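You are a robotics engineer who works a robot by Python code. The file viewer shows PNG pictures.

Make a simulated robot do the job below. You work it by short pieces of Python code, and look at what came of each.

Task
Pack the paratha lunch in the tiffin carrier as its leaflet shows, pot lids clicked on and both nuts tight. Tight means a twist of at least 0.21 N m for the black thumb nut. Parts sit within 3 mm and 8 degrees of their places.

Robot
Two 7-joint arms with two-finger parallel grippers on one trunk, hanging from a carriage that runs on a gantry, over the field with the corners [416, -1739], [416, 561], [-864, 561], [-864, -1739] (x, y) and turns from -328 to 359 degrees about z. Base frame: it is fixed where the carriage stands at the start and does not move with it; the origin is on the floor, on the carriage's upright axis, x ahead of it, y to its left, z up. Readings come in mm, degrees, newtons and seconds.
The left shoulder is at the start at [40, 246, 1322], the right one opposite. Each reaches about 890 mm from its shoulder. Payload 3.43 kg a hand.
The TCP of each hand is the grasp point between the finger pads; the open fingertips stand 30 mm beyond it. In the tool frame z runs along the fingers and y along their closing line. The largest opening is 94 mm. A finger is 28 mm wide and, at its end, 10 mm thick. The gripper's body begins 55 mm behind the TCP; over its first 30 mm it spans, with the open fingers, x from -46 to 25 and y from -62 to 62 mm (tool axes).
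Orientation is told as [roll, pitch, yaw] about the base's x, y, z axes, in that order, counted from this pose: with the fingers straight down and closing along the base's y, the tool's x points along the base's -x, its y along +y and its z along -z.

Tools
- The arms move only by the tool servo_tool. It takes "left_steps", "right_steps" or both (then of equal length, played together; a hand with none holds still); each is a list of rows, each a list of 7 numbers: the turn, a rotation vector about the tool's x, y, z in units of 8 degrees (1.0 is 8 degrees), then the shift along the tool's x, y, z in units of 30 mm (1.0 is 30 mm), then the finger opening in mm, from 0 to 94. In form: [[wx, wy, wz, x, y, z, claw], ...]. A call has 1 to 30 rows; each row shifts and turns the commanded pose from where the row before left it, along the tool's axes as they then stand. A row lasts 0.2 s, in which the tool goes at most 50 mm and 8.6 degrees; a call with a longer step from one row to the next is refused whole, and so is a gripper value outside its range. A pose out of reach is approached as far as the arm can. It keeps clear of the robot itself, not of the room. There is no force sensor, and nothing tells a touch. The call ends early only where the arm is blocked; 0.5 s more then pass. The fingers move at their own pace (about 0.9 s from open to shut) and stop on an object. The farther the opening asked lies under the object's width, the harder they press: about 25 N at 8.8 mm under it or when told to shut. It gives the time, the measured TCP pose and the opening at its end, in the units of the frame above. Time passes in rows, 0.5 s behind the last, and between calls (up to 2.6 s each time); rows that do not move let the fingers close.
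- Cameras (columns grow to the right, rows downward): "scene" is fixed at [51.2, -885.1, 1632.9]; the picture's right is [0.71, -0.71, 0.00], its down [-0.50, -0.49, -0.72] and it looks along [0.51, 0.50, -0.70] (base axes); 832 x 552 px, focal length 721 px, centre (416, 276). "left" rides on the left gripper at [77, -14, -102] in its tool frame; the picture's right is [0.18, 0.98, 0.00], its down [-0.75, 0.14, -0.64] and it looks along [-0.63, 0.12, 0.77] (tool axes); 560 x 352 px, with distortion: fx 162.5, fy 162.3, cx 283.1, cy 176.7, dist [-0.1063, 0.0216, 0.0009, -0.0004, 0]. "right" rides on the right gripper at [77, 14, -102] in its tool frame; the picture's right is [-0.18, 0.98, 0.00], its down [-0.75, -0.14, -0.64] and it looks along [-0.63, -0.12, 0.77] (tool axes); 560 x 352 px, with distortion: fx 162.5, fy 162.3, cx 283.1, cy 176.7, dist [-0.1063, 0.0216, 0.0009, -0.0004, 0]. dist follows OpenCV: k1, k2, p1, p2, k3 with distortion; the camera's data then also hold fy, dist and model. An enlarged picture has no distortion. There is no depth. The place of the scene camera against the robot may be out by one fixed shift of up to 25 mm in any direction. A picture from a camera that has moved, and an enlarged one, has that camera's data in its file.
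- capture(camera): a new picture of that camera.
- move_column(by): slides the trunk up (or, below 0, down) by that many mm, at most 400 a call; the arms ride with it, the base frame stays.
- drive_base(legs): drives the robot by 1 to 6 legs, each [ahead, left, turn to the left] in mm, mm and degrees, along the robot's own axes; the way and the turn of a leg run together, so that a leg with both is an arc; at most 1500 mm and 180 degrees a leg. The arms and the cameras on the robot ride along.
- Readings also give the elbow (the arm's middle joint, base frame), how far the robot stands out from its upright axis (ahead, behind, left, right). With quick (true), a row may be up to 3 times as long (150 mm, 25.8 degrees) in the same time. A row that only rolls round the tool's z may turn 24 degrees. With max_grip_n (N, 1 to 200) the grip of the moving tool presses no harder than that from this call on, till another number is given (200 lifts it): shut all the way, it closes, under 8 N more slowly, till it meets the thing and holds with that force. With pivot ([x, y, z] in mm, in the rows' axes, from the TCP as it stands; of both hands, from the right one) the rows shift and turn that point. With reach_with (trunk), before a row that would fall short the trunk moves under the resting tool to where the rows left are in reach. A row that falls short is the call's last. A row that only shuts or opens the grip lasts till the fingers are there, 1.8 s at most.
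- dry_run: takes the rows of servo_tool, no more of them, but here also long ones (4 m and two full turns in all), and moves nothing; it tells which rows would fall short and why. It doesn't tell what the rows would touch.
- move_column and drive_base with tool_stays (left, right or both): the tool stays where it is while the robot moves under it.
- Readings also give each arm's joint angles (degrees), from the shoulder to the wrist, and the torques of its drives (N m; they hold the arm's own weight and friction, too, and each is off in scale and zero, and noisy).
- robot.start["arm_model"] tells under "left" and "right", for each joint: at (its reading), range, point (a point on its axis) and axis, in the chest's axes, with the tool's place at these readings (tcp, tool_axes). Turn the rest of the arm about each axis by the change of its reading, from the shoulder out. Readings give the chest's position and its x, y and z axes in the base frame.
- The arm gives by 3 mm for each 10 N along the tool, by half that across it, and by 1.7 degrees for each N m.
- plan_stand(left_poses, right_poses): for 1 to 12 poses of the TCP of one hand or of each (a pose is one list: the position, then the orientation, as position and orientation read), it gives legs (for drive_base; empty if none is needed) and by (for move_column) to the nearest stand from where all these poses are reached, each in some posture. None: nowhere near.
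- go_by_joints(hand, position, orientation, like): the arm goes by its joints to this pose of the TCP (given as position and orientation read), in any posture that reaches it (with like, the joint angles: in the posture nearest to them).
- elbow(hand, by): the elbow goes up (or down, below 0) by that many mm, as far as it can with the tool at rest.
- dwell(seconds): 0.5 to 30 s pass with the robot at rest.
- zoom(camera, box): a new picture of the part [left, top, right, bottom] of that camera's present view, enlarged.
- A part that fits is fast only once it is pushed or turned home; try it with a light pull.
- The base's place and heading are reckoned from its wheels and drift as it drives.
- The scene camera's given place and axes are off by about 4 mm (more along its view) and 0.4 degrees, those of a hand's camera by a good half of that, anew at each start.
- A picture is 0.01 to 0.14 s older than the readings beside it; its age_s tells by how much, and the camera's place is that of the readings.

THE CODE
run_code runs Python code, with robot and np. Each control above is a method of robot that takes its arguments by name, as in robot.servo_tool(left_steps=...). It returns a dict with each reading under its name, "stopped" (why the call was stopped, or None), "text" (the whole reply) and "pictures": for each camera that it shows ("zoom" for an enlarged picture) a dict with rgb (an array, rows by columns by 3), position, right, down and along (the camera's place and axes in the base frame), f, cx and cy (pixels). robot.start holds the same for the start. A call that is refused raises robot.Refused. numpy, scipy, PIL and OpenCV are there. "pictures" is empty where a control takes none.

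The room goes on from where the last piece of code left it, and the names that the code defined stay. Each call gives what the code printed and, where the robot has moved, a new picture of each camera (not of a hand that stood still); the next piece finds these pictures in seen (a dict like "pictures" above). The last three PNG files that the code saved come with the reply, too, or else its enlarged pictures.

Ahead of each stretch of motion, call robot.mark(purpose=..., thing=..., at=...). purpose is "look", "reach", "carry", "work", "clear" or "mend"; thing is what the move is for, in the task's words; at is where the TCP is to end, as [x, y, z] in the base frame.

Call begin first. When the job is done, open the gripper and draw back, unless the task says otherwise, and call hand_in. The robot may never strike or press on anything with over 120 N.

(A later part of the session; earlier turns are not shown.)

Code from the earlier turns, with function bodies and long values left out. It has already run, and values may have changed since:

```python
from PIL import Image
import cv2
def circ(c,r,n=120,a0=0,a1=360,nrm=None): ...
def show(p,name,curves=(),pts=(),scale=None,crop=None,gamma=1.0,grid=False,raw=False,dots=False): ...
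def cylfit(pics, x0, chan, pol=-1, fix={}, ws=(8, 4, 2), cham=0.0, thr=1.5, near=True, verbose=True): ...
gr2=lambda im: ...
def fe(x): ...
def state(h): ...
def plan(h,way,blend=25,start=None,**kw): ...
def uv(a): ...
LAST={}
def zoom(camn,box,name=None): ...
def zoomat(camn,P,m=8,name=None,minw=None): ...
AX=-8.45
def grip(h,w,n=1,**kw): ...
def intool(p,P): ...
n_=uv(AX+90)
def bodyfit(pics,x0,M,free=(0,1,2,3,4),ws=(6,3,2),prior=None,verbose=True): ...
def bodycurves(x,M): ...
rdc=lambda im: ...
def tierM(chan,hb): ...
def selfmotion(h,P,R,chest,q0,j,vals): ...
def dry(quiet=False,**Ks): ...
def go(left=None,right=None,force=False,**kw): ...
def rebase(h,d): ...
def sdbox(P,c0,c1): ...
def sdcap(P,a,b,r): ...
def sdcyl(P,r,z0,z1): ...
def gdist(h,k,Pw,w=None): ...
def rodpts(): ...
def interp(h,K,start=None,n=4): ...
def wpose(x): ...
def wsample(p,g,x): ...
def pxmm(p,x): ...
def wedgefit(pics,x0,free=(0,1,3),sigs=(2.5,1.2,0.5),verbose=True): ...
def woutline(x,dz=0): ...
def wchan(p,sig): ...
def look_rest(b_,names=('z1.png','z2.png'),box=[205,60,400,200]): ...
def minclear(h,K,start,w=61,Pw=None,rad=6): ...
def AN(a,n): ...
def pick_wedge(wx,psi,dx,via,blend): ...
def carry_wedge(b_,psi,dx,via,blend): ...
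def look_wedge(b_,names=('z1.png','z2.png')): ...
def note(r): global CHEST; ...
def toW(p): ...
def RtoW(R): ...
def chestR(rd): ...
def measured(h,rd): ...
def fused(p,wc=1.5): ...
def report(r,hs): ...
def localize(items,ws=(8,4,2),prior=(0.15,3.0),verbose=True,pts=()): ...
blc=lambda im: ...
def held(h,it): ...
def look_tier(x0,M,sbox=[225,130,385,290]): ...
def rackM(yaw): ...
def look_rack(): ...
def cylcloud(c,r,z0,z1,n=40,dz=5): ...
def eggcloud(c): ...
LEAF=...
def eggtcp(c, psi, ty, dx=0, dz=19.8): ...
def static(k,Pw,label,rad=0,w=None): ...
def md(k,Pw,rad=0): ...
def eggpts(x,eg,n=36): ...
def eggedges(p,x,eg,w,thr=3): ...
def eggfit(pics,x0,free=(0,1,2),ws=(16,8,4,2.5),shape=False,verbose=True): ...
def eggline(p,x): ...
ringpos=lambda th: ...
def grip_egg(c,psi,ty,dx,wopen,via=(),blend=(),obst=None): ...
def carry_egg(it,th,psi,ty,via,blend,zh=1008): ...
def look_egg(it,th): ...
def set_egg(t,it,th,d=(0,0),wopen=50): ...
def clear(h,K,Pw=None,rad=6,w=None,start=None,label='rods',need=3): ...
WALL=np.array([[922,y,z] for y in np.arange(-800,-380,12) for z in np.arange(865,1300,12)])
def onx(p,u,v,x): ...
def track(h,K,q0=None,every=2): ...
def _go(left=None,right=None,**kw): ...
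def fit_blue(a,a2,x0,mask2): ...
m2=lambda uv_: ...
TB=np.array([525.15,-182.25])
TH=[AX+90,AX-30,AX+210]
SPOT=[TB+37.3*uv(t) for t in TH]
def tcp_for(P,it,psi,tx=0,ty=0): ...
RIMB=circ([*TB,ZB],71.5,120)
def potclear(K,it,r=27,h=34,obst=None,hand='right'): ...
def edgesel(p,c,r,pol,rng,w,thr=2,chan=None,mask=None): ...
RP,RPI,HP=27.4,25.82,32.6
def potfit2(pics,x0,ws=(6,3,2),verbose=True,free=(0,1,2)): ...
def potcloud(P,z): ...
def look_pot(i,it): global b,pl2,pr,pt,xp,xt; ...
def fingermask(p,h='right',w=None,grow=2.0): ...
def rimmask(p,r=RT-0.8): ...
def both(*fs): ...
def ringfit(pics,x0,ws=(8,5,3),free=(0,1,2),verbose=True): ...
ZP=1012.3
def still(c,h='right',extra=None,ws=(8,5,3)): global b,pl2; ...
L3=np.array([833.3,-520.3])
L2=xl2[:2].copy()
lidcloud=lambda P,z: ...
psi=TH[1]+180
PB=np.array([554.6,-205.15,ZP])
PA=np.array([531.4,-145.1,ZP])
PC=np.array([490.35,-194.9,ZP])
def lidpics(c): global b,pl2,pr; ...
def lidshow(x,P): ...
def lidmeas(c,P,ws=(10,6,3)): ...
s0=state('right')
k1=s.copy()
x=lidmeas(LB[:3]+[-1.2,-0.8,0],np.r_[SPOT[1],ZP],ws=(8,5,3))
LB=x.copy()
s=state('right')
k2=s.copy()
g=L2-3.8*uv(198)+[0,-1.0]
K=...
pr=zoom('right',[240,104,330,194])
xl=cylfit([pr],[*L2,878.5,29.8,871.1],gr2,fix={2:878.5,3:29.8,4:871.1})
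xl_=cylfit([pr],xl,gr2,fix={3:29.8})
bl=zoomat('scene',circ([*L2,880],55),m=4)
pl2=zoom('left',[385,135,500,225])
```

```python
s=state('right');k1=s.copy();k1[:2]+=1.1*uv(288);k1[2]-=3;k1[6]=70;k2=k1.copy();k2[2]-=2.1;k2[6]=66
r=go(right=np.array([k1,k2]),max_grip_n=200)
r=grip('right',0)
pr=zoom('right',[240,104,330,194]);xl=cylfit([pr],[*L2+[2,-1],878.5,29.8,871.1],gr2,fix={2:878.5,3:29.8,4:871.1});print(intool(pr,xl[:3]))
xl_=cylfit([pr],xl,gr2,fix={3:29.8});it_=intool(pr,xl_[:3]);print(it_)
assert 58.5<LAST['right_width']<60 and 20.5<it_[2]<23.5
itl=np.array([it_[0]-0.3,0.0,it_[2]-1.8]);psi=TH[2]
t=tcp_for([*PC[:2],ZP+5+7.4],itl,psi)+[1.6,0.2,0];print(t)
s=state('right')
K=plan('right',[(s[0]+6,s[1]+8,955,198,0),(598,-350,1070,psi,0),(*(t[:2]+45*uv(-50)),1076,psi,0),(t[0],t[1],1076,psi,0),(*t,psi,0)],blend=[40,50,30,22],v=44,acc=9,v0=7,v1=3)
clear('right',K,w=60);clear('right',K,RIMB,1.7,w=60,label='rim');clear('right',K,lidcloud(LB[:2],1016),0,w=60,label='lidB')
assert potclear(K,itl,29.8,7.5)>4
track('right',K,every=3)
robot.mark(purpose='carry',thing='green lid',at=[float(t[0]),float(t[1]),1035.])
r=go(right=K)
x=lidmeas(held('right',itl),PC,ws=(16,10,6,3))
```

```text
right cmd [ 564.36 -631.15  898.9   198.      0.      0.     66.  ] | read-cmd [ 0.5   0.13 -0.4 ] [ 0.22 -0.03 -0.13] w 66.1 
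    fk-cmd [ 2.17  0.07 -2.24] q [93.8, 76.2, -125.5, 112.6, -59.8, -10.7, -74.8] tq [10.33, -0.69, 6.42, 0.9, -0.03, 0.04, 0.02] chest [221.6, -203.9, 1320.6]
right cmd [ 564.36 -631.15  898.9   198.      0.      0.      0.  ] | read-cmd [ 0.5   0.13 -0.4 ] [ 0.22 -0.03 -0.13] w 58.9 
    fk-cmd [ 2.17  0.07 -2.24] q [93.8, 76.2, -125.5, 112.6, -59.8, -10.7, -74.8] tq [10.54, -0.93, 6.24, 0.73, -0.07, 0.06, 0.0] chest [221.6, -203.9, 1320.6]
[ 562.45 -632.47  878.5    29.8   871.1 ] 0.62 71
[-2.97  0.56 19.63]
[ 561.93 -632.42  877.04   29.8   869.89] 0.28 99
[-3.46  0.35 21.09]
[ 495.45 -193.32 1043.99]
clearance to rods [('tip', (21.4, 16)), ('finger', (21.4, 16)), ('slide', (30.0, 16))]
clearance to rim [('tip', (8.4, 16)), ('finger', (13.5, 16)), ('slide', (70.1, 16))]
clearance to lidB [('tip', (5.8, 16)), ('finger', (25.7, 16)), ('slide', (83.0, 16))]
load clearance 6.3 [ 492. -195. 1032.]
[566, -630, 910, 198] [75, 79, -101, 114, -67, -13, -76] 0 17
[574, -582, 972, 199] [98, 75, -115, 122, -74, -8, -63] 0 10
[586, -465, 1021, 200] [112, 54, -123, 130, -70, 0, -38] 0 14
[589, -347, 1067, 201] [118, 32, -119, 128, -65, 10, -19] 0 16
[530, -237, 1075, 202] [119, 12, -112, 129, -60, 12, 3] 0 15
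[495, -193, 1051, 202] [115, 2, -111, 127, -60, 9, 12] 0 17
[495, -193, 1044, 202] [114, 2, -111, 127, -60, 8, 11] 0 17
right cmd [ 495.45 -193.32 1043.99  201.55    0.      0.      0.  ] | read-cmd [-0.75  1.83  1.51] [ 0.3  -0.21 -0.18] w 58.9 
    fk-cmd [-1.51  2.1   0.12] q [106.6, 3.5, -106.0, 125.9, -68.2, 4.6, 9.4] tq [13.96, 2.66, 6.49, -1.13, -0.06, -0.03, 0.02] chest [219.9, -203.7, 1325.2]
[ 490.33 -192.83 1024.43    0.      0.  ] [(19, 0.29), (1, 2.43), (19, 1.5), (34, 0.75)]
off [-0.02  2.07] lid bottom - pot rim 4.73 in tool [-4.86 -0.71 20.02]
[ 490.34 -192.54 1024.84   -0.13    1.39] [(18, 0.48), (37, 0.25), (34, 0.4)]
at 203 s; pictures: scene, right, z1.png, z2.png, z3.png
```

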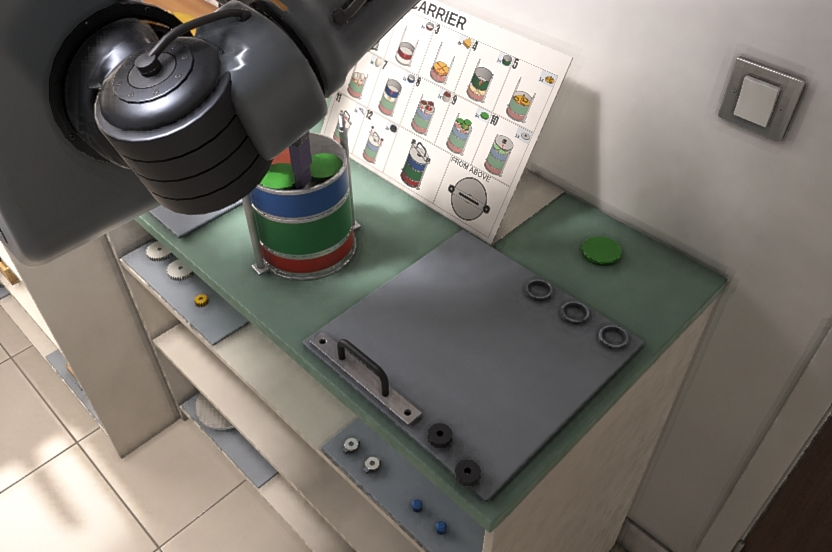

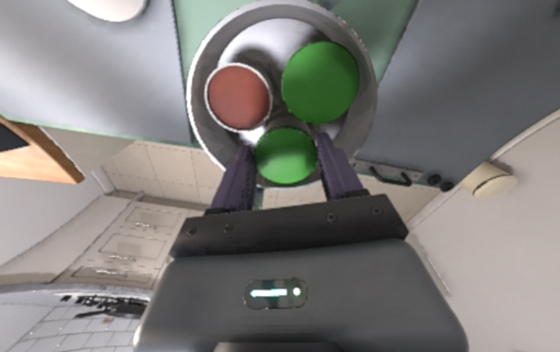

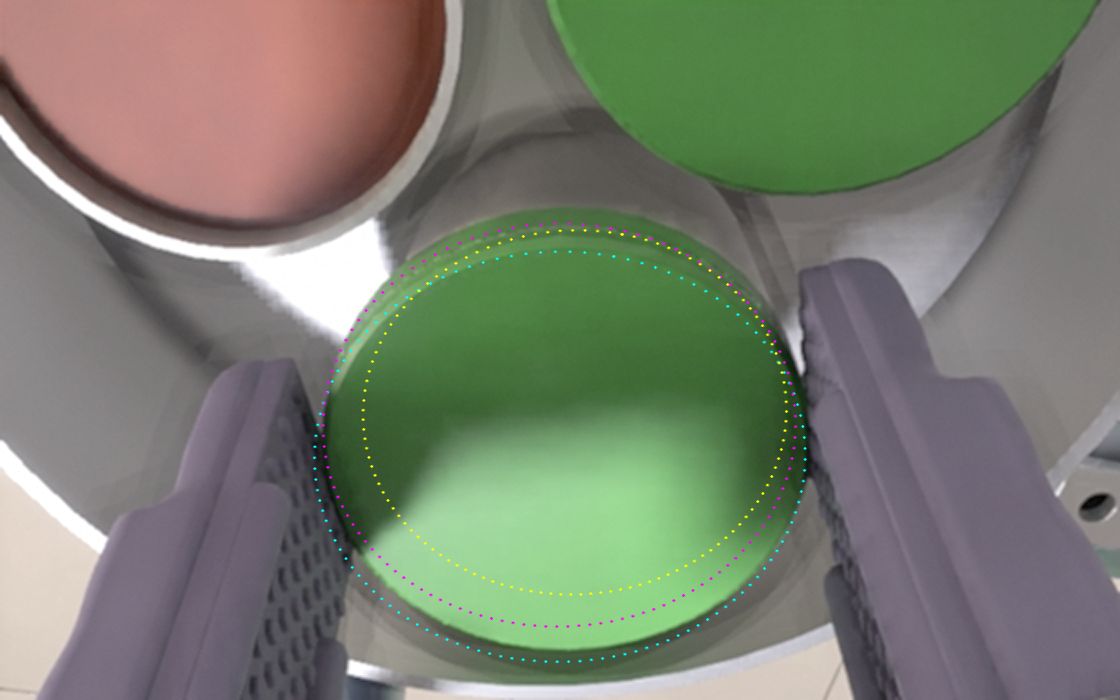

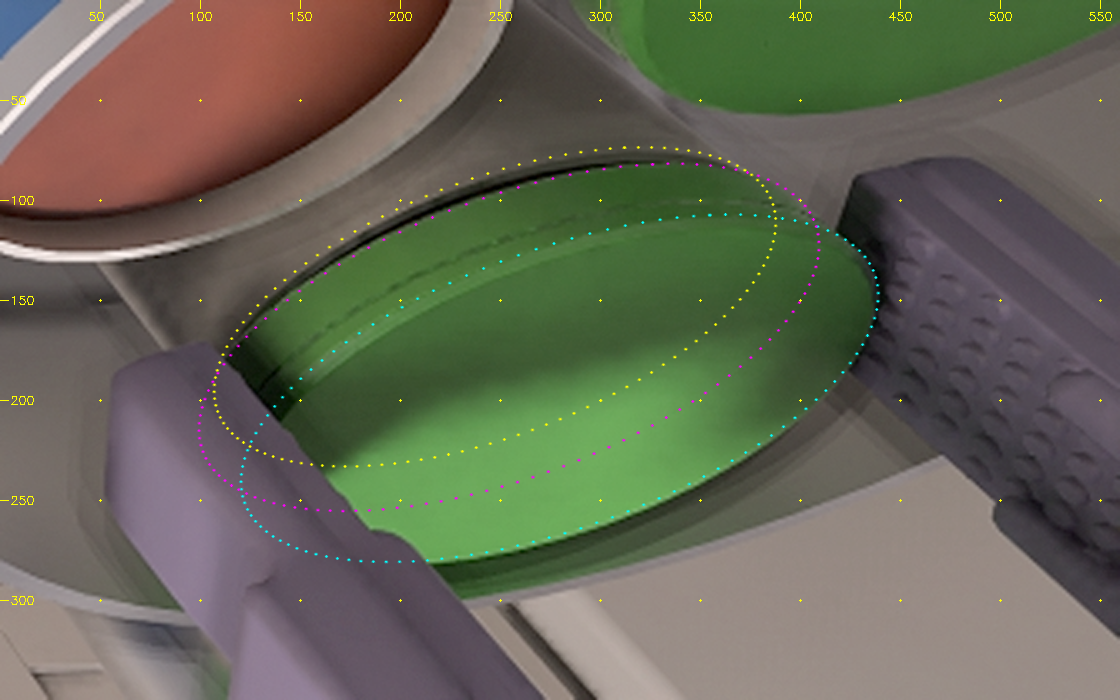

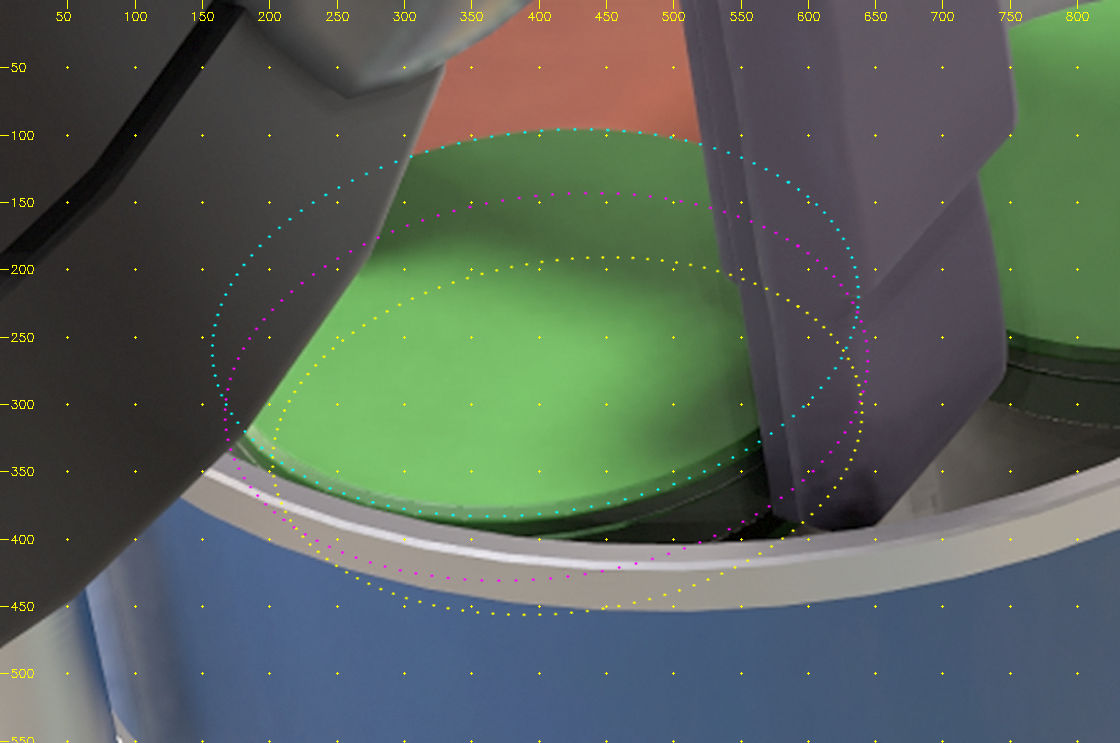

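```python
s=state('right');k1=s.copy();k1[:3]+=[0,-2.3,-1.8];k2=s.copy();k2[:3]+=[0,-2.5,-3.0]
r=go(right=np.array([k1,k2]))
x=lidmeas(x[:3]+[0,-2.2,-3],PC,ws=(8,5,3))
```

```text
right cmd [ 495.45 -195.82 1040.99  201.55    0.      0.      0.  ] | read-cmd [-1.65  1.03  0.21] [ 0.3  -0.21 -0.18] w 58.9 
    fk-cmd [-0.72  1.82 -0.01] q [106.3, 3.9, -106.5, 126.1, -68.0, 4.0, 9.1] tq [14.17, 1.73, 6.36, -1.14, 0.0, -0.04, 0.04] chest [219.9, -203.7, 1325.2]
[ 490.67 -195.93 1021.02    0.      0.  ] [(21, 0.23), (24, 1.62), (35, 0.35)]
off [ 0.32 -1.03] lid bottom - pot rim 1.32 in tool [-4.33 -0.5  20.05]
[ 490.62 -195.67 1021.44   -0.49    1.01] [(21, 0.65), (37, 0.27), (35, 0.26)]
at 203 s; pictures: scene, right, z1.png, z2.png, z3.png
```

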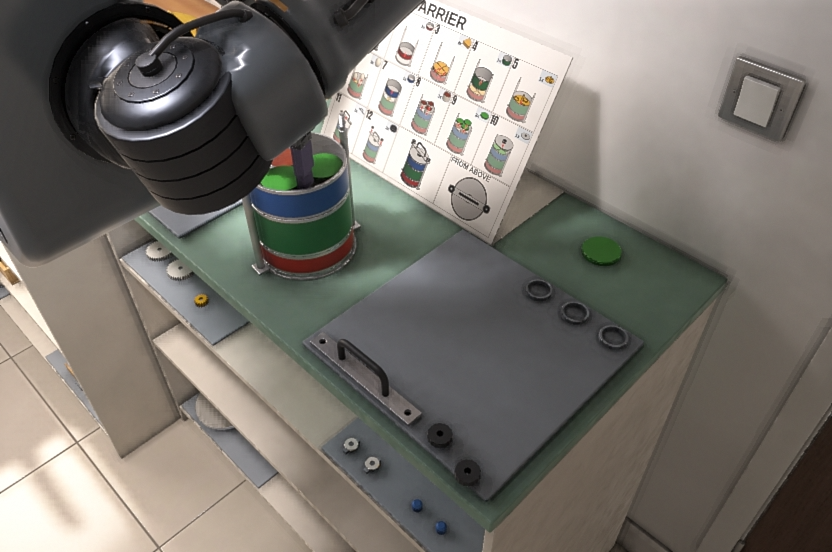

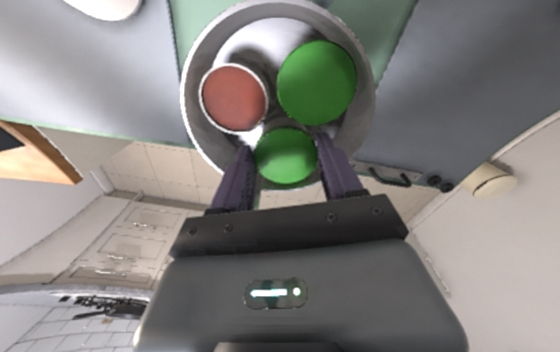

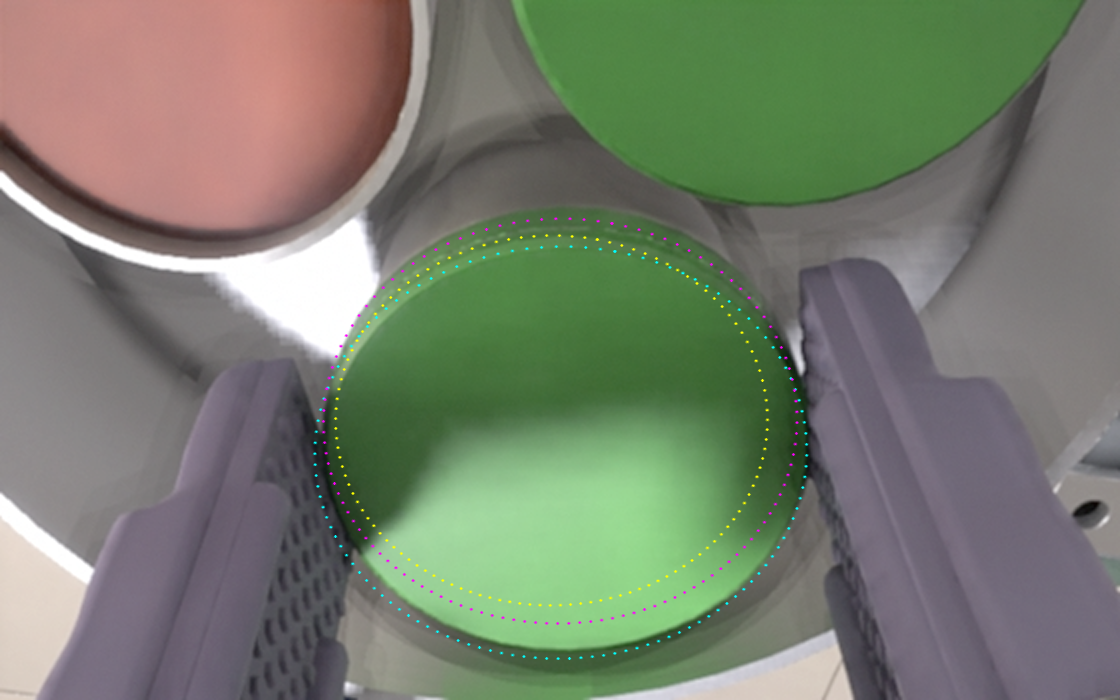

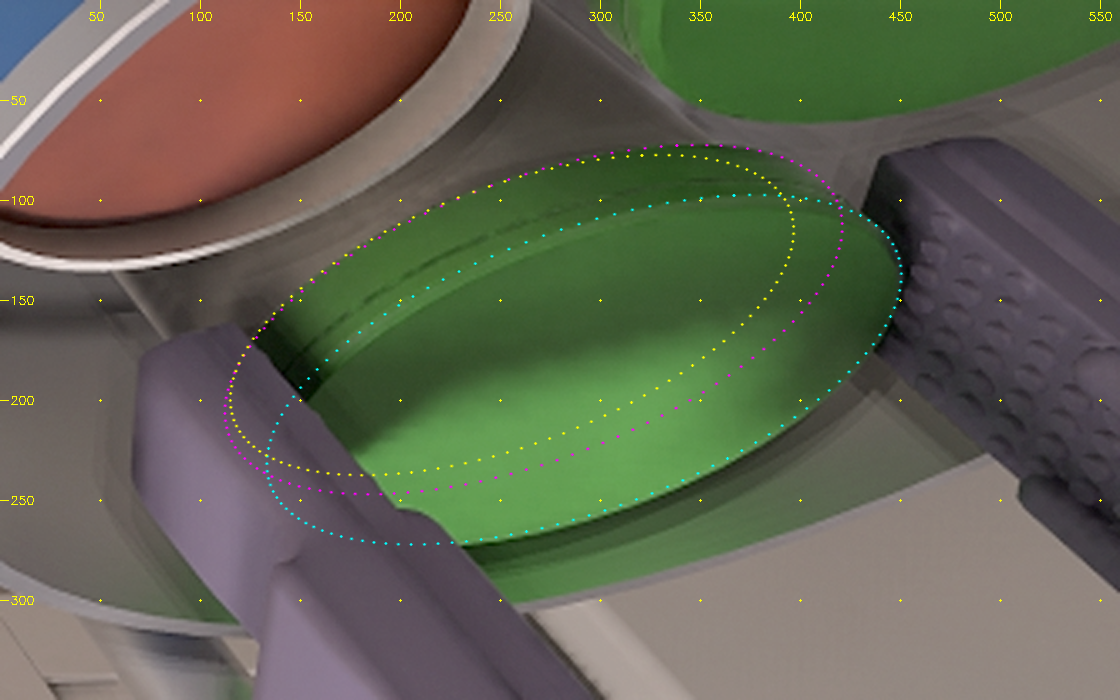

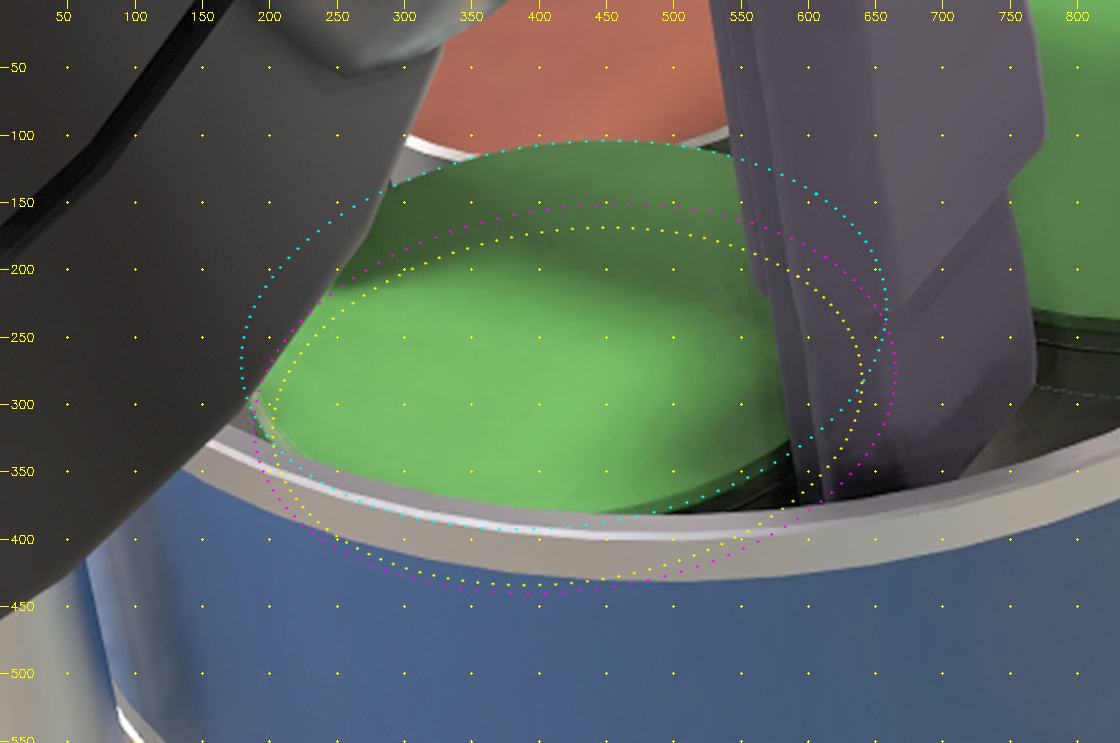

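```python
s=state('right');K=np.repeat(s[None],3,0);K[:,:3]+=[[-0.3,0.8,-0.8],[-0.3,0.8,-4.0],[-0.3,0.8,-7.0]]
robot.mark(purpose='work',thing='green lid',at=[float(s[0]),float(s[1]),1028.])
r=go(right=K)
x=lidmeas(x[:3]+[-0.3,0.8,-6],PC,ws=(12,8,5,3))
assert x[2]-7.4-ZP<-4.0
s0=state('right');K=np.repeat(s0[None],4,0);K[:,2]+=[-2.5,-5,-6.8,-6.8]
r=go(right=K)
x=lidmeas(x[:3],PC,ws=(8,5,3))
pr0=pr;pl0=pl2
K=np.repeat(s0[None],3,0);K[:,2]+=[-1.5,4,8.5]
r=go(right=K)
x=lidmeas(x[:3]+[0,0,8],PC,ws=(16,10,6,3))
```

```text
right cmd [ 495.15 -195.02 1033.99  201.55    0.      0.      0.  ] | read-cmd [-1.45  1.34  2.41] [ 0.26 -0.11 -0.18] w 58.9 
    fk-cmd [-0.98  0.77  0.88] q [105.6, 3.6, -107.2, 125.8, -67.8, 3.2, 8.9] tq [13.6, 1.91, 5.54, -1.27, -0.25, -0.05, 0.01] chest [219.9, -203.7, 1325.3]
[ 490.5  -195.74 1015.13    0.      0.  ] [(27, 0.62), (25, 0.53), (33, 0.55)]
off [ 0.15 -0.84] lid bottom - pot rim -4.57 in tool [-4.46 -0.1  19.68]
[ 490.45 -195.46 1015.12   -0.5    -0.23] [(27, 0.74), (26, 0.63), (30, 0.21)]
right cmd [ 495.15 -195.02 1027.19  201.55    0.      0.      0.  ] | read-cmd [0.15 1.03 5.11] [ 0.48 -0.13 -0.08] w 59.3 
    fk-cmd [-1.01  0.47  4.87] q [105.2, 3.7, -107.5, 125.8, -67.6, 2.7, 8.6] tq [11.24, 0.86, 2.51, -1.3, -0.47, -0.21, -0.02] chest [220.2, -203.6, 1325.3]
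[ 490.74 -195.32 1014.57    0.      0.  ] [(27, 0.6), (31, 0.47), (27, 0.72)]
off [ 0.39 -0.42] lid bottom - pot rim -5.13 in tool [-4.21 -0.73 15.77]
[ 490.63 -194.86 1014.59   -0.42   -0.01] [(27, 0.95), (30, 0.28), (26, 0.26)]
right cmd [ 495.15 -195.02 1042.49  201.55    0.      0.      0.  ] | read-cmd [-1.35  1.13 -0.39] [ 0.33 -0.3   0.02] w 59.1 
    fk-cmd [-0.91  0.71 -0.49] q [106.2, 4.0, -106.2, 126.2, -68.3, 4.1, 9.2] tq [14.36, 2.63, 6.72, -1.76, -0.07, 0.01, -0.06] chest [219.9, -203.8, 1325.2]
[ 490.6  -195.6  1023.54    0.      0.  ] [(20, 0.16), (34, 0.87), (35, 0.42)]
off [ 0.25 -0.7 ] lid bottom - pot rim 3.84 in tool [-3.96 -0.1  18.4 ]
[ 490.53 -195.22 1023.99   -0.57    1.15] [(20, 0.78), (37, 0.28), (35, 0.18)]
at 206 s; pictures: scene, z1.png, z2.png, z3.png
```

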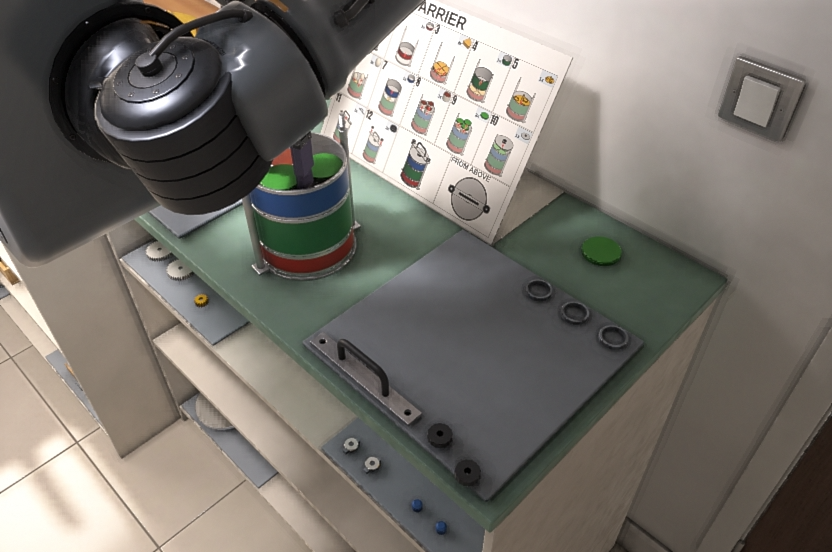

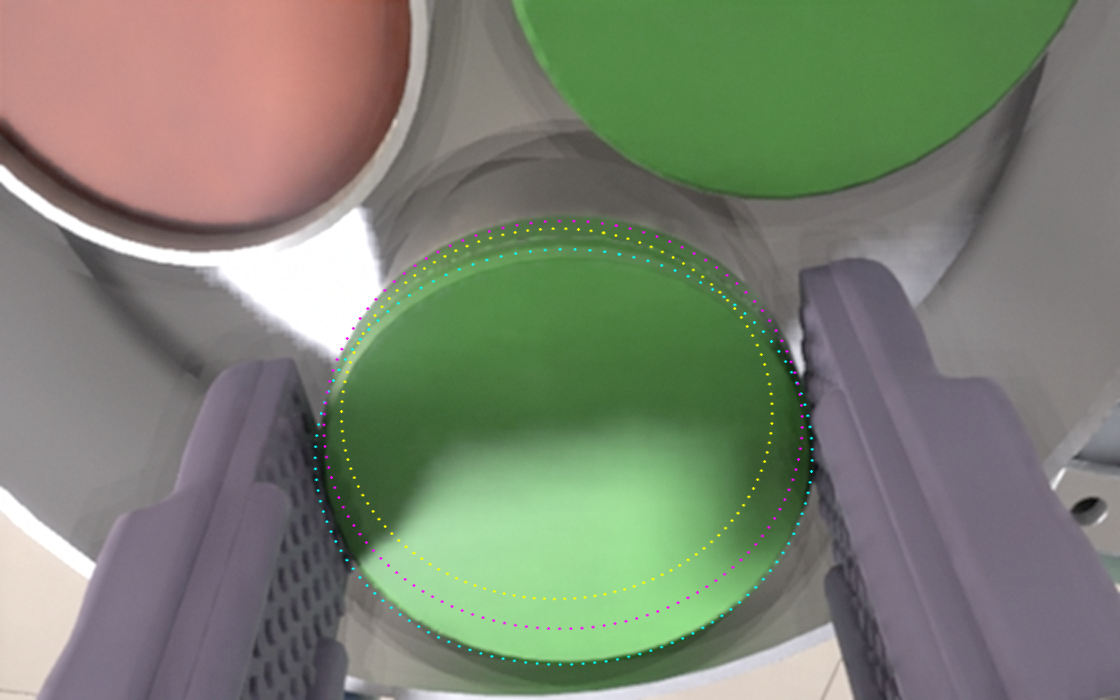

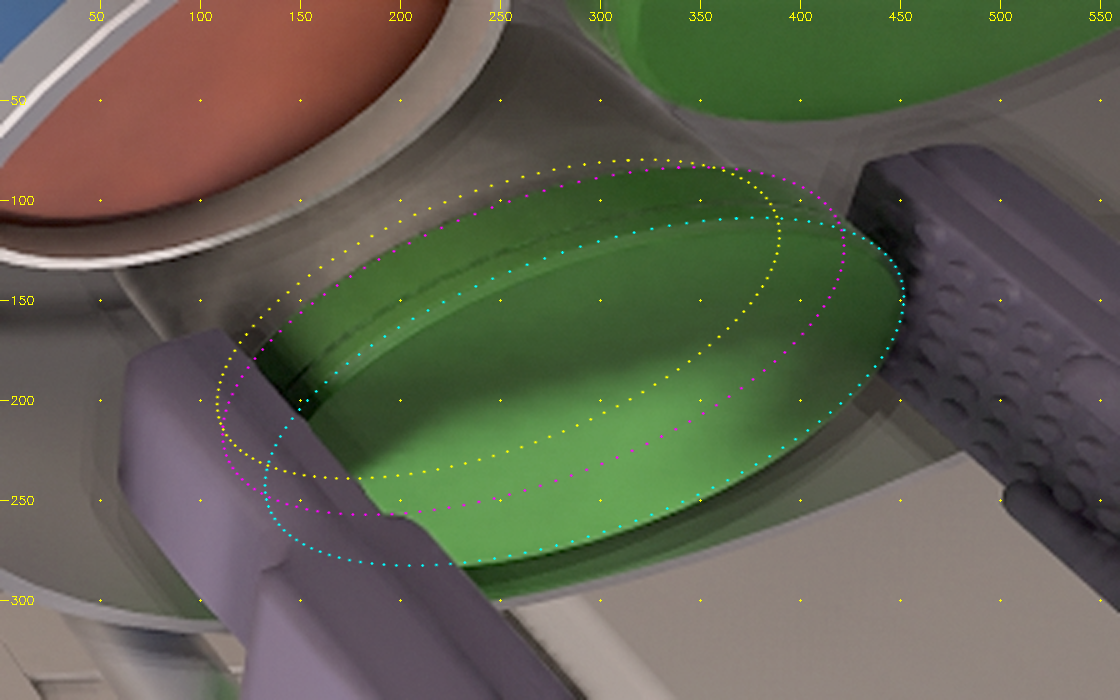

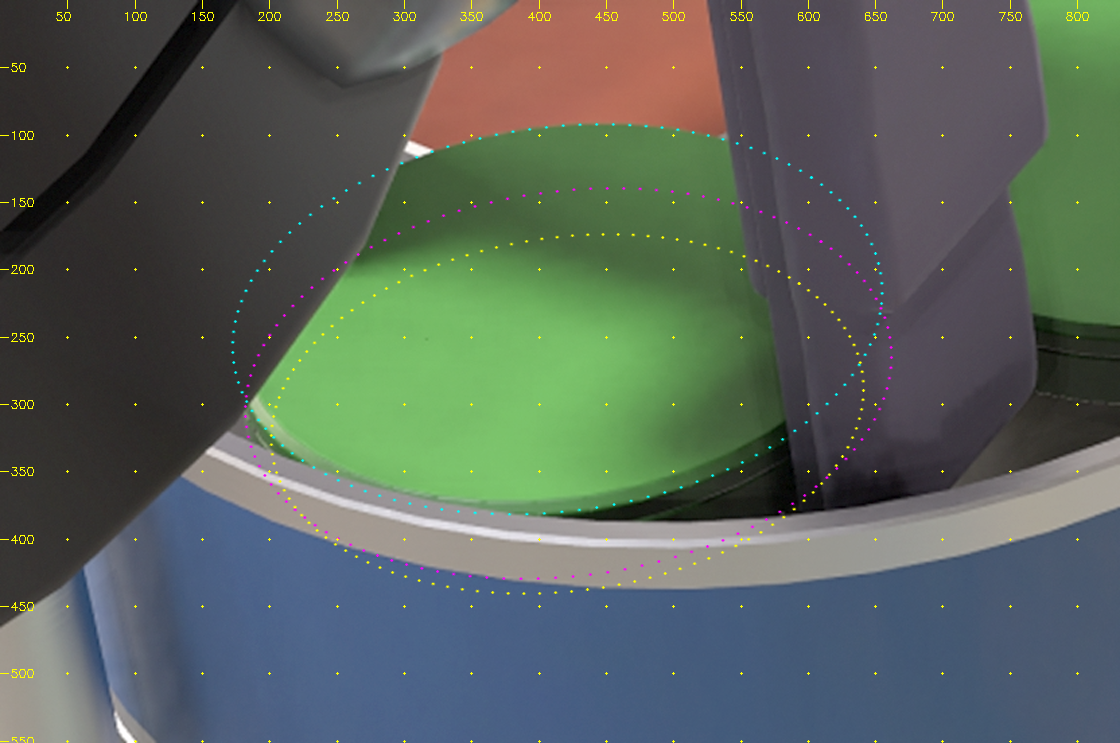

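```python
def side(ps,name,crop,gamma=0.8,sc=3):
    ims=[]
    for p in ps:
        im=np.asarray(p['rgb']).astype(np.uint8)[crop[1]:crop[3],crop[0]:crop[2]];im=(255*(im/255.)**gamma).astype(np.uint8);ims.append(cv2.resize(im,None,fx=sc,fy=sc,interpolation=cv2.INTER_CUBIC))
    Image.fromarray(np.vstack(ims)).save(name)
side([pr0,pr],'z1.png',(140,40,420,170),gamma=1.0,sc=3)
```

```text
at 206 s; pictures: z1.png
```

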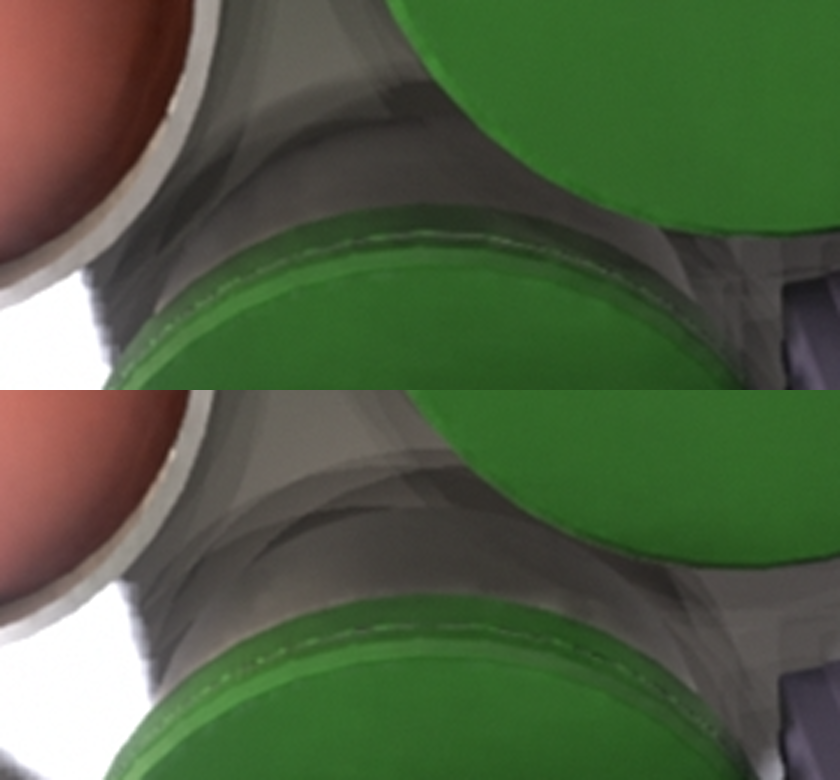

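```python
K=np.repeat(s0[None],3,0);K[:,:3]+=[[-0.5,-0.9,5],[-0.6,-1.0,1.8],[-0.6,-1.0,-0.3]]
robot.mark(purpose='carry',thing='sauce pot with green lid',at=[float(s0[0]),float(s0[1]),1034.])
r=go(right=K)
x=lidmeas(np.r_[SPOT[2]-[0.5,0.6],1014.8],np.r_[SPOT[2],ZP],ws=(10,6,3));LC=x.copy()
bl=zoomat('scene',circ([*L3,867],40),m=4);xl3=cylfit([bl],[*L3,870.6,29.8,863.1],gr2,fix={3:29.8,4:863.1})
show(bl,'z1.png',[circ(xl3[:3],29.8),circ([*xl3[:2],863.1],29.8)],dots=True,gamma=0.7)
```

```text
right cmd [ 494.55 -196.02 1033.69  201.55    0.      0.      0.  ] | read-cmd [-0.45  2.23  0.21] [ 0.33 -0.3   0.02] w 59.1 
    fk-cmd [-0.71  1.44 -0.09] q [105.3, 3.7, -107.2, 125.9, -67.9, 2.8, 8.9] tq [14.06, 1.35, 6.7, -1.25, 0.01, 0.0, 0.0] chest [219.9, -203.7, 1325.2]
[ 490.2  -196.48 1015.51    0.      0.  ] [(25, 0.59), (36, 0.57), (35, 0.95)]
off [-0.25 -0.53] lid bottom - pot rim -4.19 in tool [-4.19  0.13 18.41]
[ 490.17 -196.12 1015.52   -0.73   -0.18] [(27, 0.53), (30, 0.45), (35, 0.17)]
[ 833.14 -519.81  870.62   29.8   863.1 ] 0.27 104
at 207 s; pictures: scene, right, z2.png, z3.png, z1.png
```

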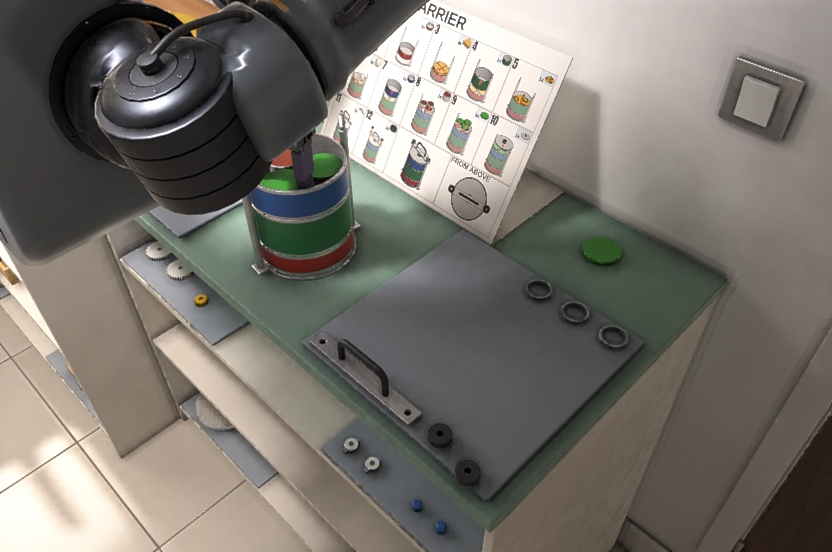

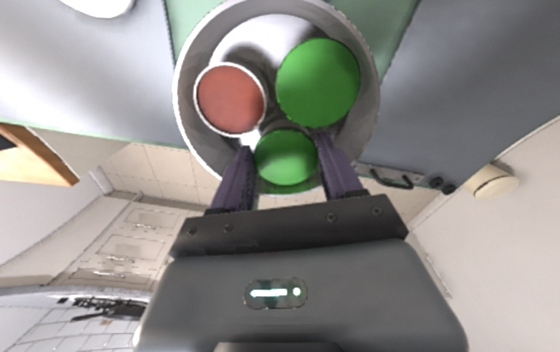

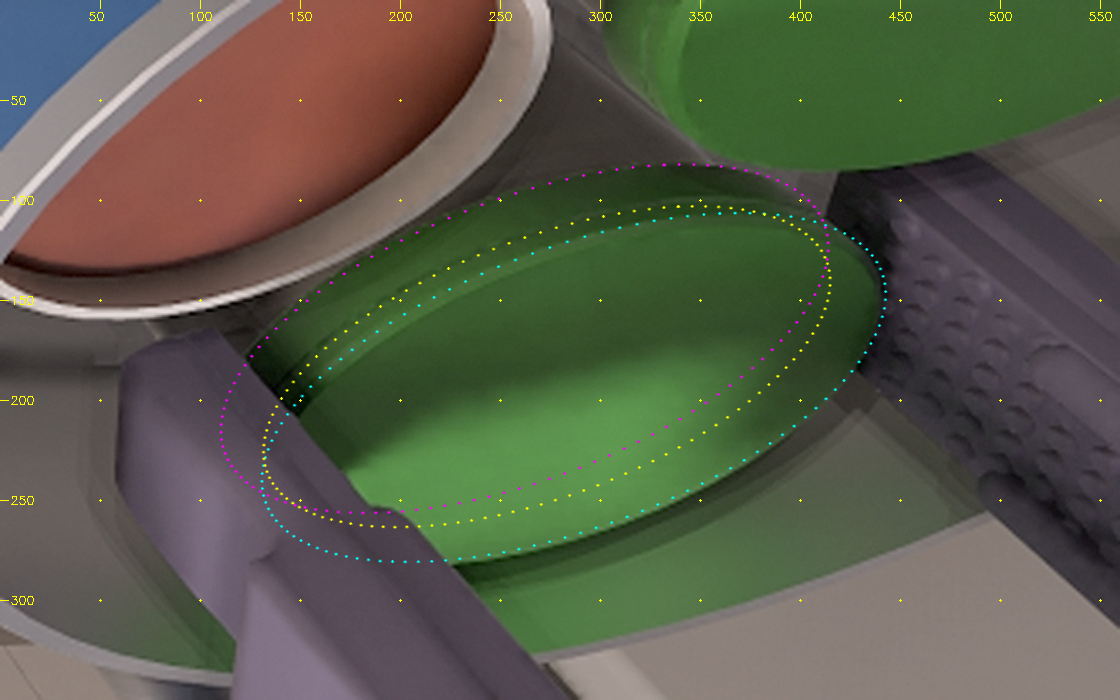

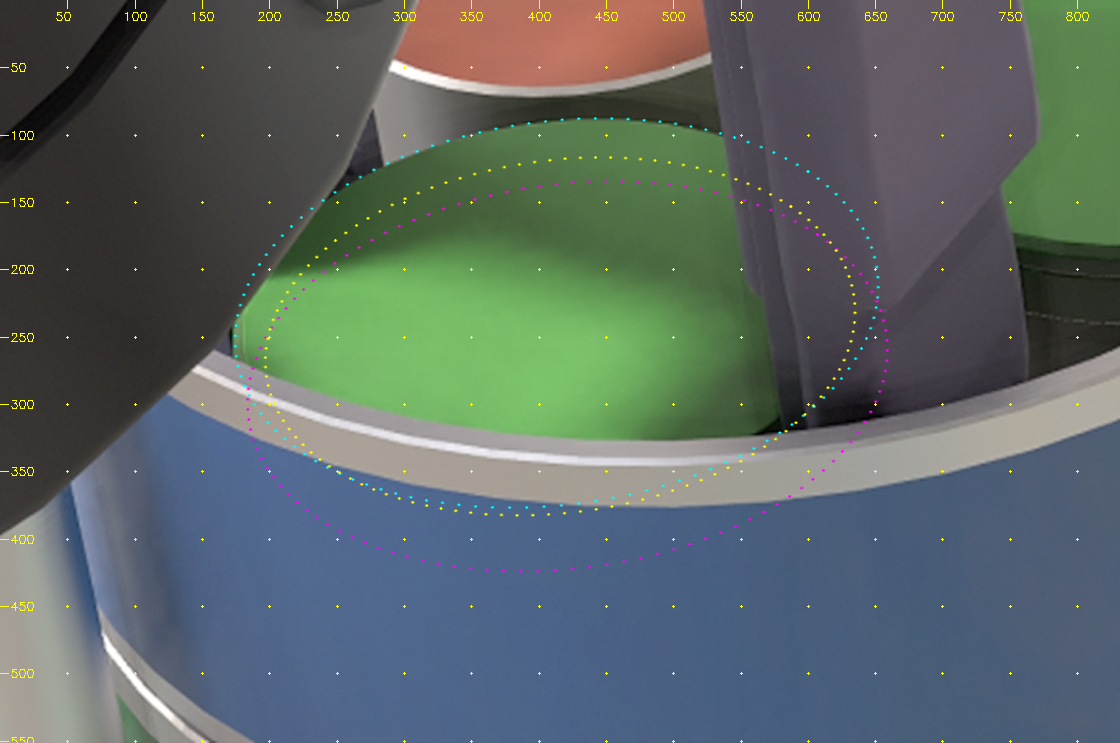

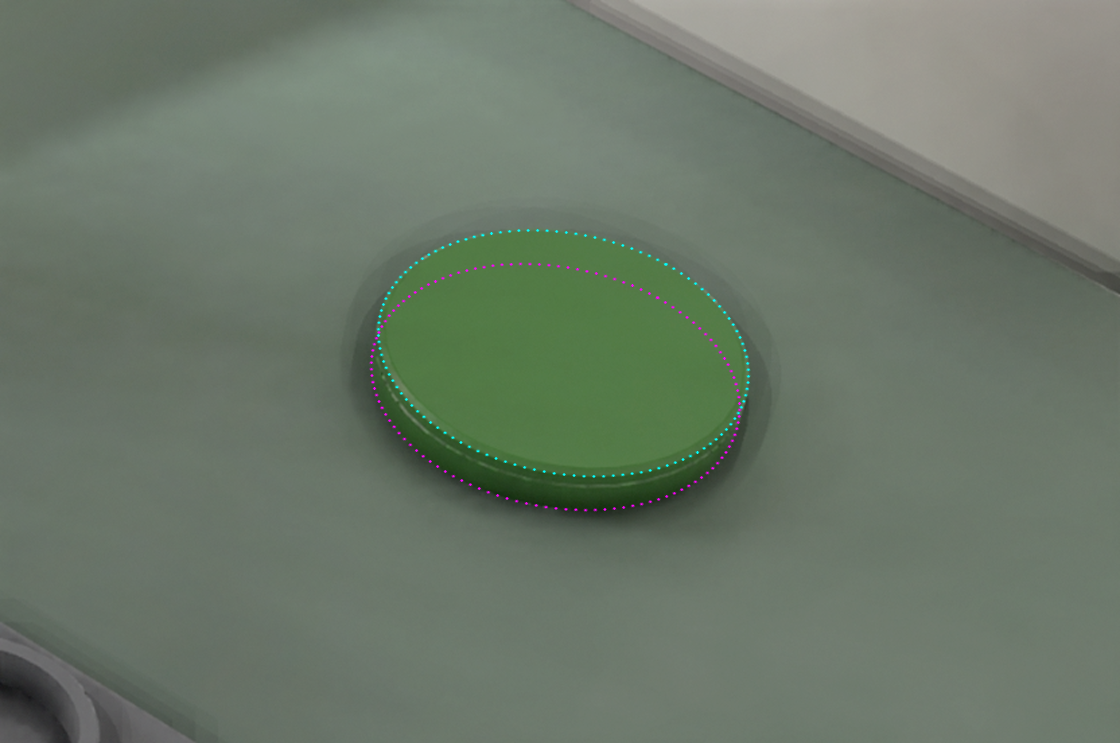

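```python
L3=xl3[:2].copy()
s=state('right');k2=s.copy();k2[6]=65;k2[2]-=0.5
g=L3-3.8*uv(92)+[1.2,0]
K=plan('right',[(k2[0],k2[1],1076,psi,65),(*(TB-95*n_+35*uv(AX)),1080,180,68),(760,-480,1000,98,72),(*g,950,92,72),(*g,896.5,92,72)],blend=[22,50,50,25],v=44,acc=10,v1=3,start=k2)
print(np.round(K).astype(int))
clear('right',K,start=k2);clear('right',K,RIMB,1.7,label='rim',start=k2,need=1);clear('right',K,lidcloud(L3,870.5),0,label='lid3',start=k2);clear('right',K,LEAF,0,label='leaflet',start=k2,need=25);clear('right',K,WALL,0,label='wall',start=k2,need=20);clear('right',K,lidcloud(LB[:2],1016),0,label='lidB',start=k2,need=2);track('right',K,every=3)
robot.mark(purpose='clear',thing='green lid',at=[float(k2[0]),float(k2[1]),1076.])
r=go(right=k2[None])
print(LAST['right_width'])
assert LAST['right_width']>63
robot.mark(purpose='reach',thing='green lid',at=[float(g[0]),float(g[1]),891.])
r=go(right=K)
pr=zoom('right',[240,104,330,194]);xl=cylfit([pr],[*L3,870.5,29.8,863.1],gr2,fix={2:870.5,3:29.8,4:863.1});print(intool(pr,xl[:3]))
xl_=cylfit([pr],xl,gr2,fix={3:29.8});print(intool(pr,xl_[:3]))
show(pr,'z1.png',[circ(xl_[:3],29.8),circ([*xl_[:2],xl_[4]],29.8)],dots=True,gamma=0.7)
bl=zoomat('scene',circ([*L3,872],55),m=4);show(bl,'z2.png',gamma=0.7,grid=50)
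pl2=zoom('left',[385,135,500,225]);show(pl2,'z3.png',[circ(PA,RP),circ(LB[:3]-[0,0,.7],29.8),circ(LC[:3]-[0,0,.7],29.8)],dots=True,gamma=0.7)
```

```text
[[ 495 -196 1046  202    0    0   65]
 [ 496 -199 1068  201    0    0   65]
 [ 510 -221 1077  195    0    0   66]
 [ 528 -252 1079  187    0    0   67]
 [ 548 -281 1077  179    0    0   68]
 [ 569 -303 1071  171    0    0   68]
 [ 591 -323 1063  163    0    0   69]
 [ 612 -343 1055  155    0    0   69]
 [ 634 -363 1047  146    0    0   70]
 [ 655 -383 1039  138    0    0   70]
 [ 677 -403 1031  130    0    0   70]
 [ 698 -423 1023  122    0    0   71]
 [ 719 -442 1015  114    0    0   71]
 [ 741 -462 1007  105    0    0   72]
 [ 772 -486  991   98    0    0   72]
 [ 804 -506  971   94    0    0   72]
 [ 829 -520  948   92    0    0   72]
 [ 834 -524  922   92    0    0   72]
 [ 834 -524  904   92    0    0   72]
 [ 834 -524  896   92    0    0   72]]
clearance to rods [('tip', (19.5, 0)), ('finger', (19.5, 0)), ('slide', (22.7, 0))]
clearance to rim [('tip', (3.7, 1)), ('finger', (5.0, 0)), ('slide', (62.5, 0))]
clearance to lid3 [('tip', (5.0, 19)), ('finger', (23.3, 19)), ('slide', (81.0, 19))]
clearance to leaflet [('tip', (43.0, 13)), ('finger', (47.7, 13)), ('slide', (62.3, 14))]
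clearance to wall [('j6', (32.5, 17)), ('slide', (35.0, 17)), ('finger', (35.1, 19))]
clearance to lidB [('tip', (7.7, 0)), ('finger', (19.0, 0)), ('slide', (75.4, 0))]
[495, -196, 1046, 202] [114, 2, -111, 127, -60, 7, 11] 0 17
[528, -252, 1079, 187] [119, 15, -113, 131, -61, 11, 16] 0 13
[591, -323, 1063, 163] [116, 27, -119, 126, -64, 9, 22] 0 18
[655, -383, 1039, 138] [111, 35, -121, 115, -66, 8, 29] 0 18
[719, -442, 1015, 114] [106, 38, -121, 100, -67, 9, 37] 0 17
[804, -506, 971, 94] [96, 34, -119, 72, -67, 12, 35] 0 17
[834, -524, 904, 92] [84, 27, -114, 50, -66, 12, 25] 0 18
[834, -524, 896, 92] [83, 26, -113, 49, -65, 12, 24] 0 19
right cmd [ 494.55 -196.02 1033.19  201.55    0.      0.     65.  ] | read-cmd [-0.55  2.23  0.71] [ 0.33 -0.3   0.02] w 65.0 
    fk-cmd [-1.07  0.73  0.35] q [105.3, 3.7, -107.2, 126.0, -68.0, 2.8, 8.9] tq [14.62, 2.21, 6.7, -1.28, -0.11, 0.05, -0.02] chest [219.9, -203.7, 1325.2]
65.0
right cmd [ 834.47 -523.61  896.5    92.      0.      0.     72.  ] | read-cmd [-0.95 -0.45  1.9 ] [ 0.   -0.1   0.37] w 71.7 
    fk-cmd [0.37 0.48 0.82] q [87.8, 24.8, -126.3, 53.1, -57.7, 19.6, 32.1] tq [22.08, 0.8, 4.32, -3.73, 0.02, -0.03, 0.05] chest [221.2, -203.7, 1324.7]
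[ 834.14 -521.89  870.5    29.8   863.1 ] 0.86 90
[-1.41 -0.09 26.92]
[ 834.03 -520.72  868.68   29.8   860.27] 0.27 99
[-2.59 -0.01 28.74]
at 212 s; pictures: scene, right, z1.png, z2.png, z3.png
```

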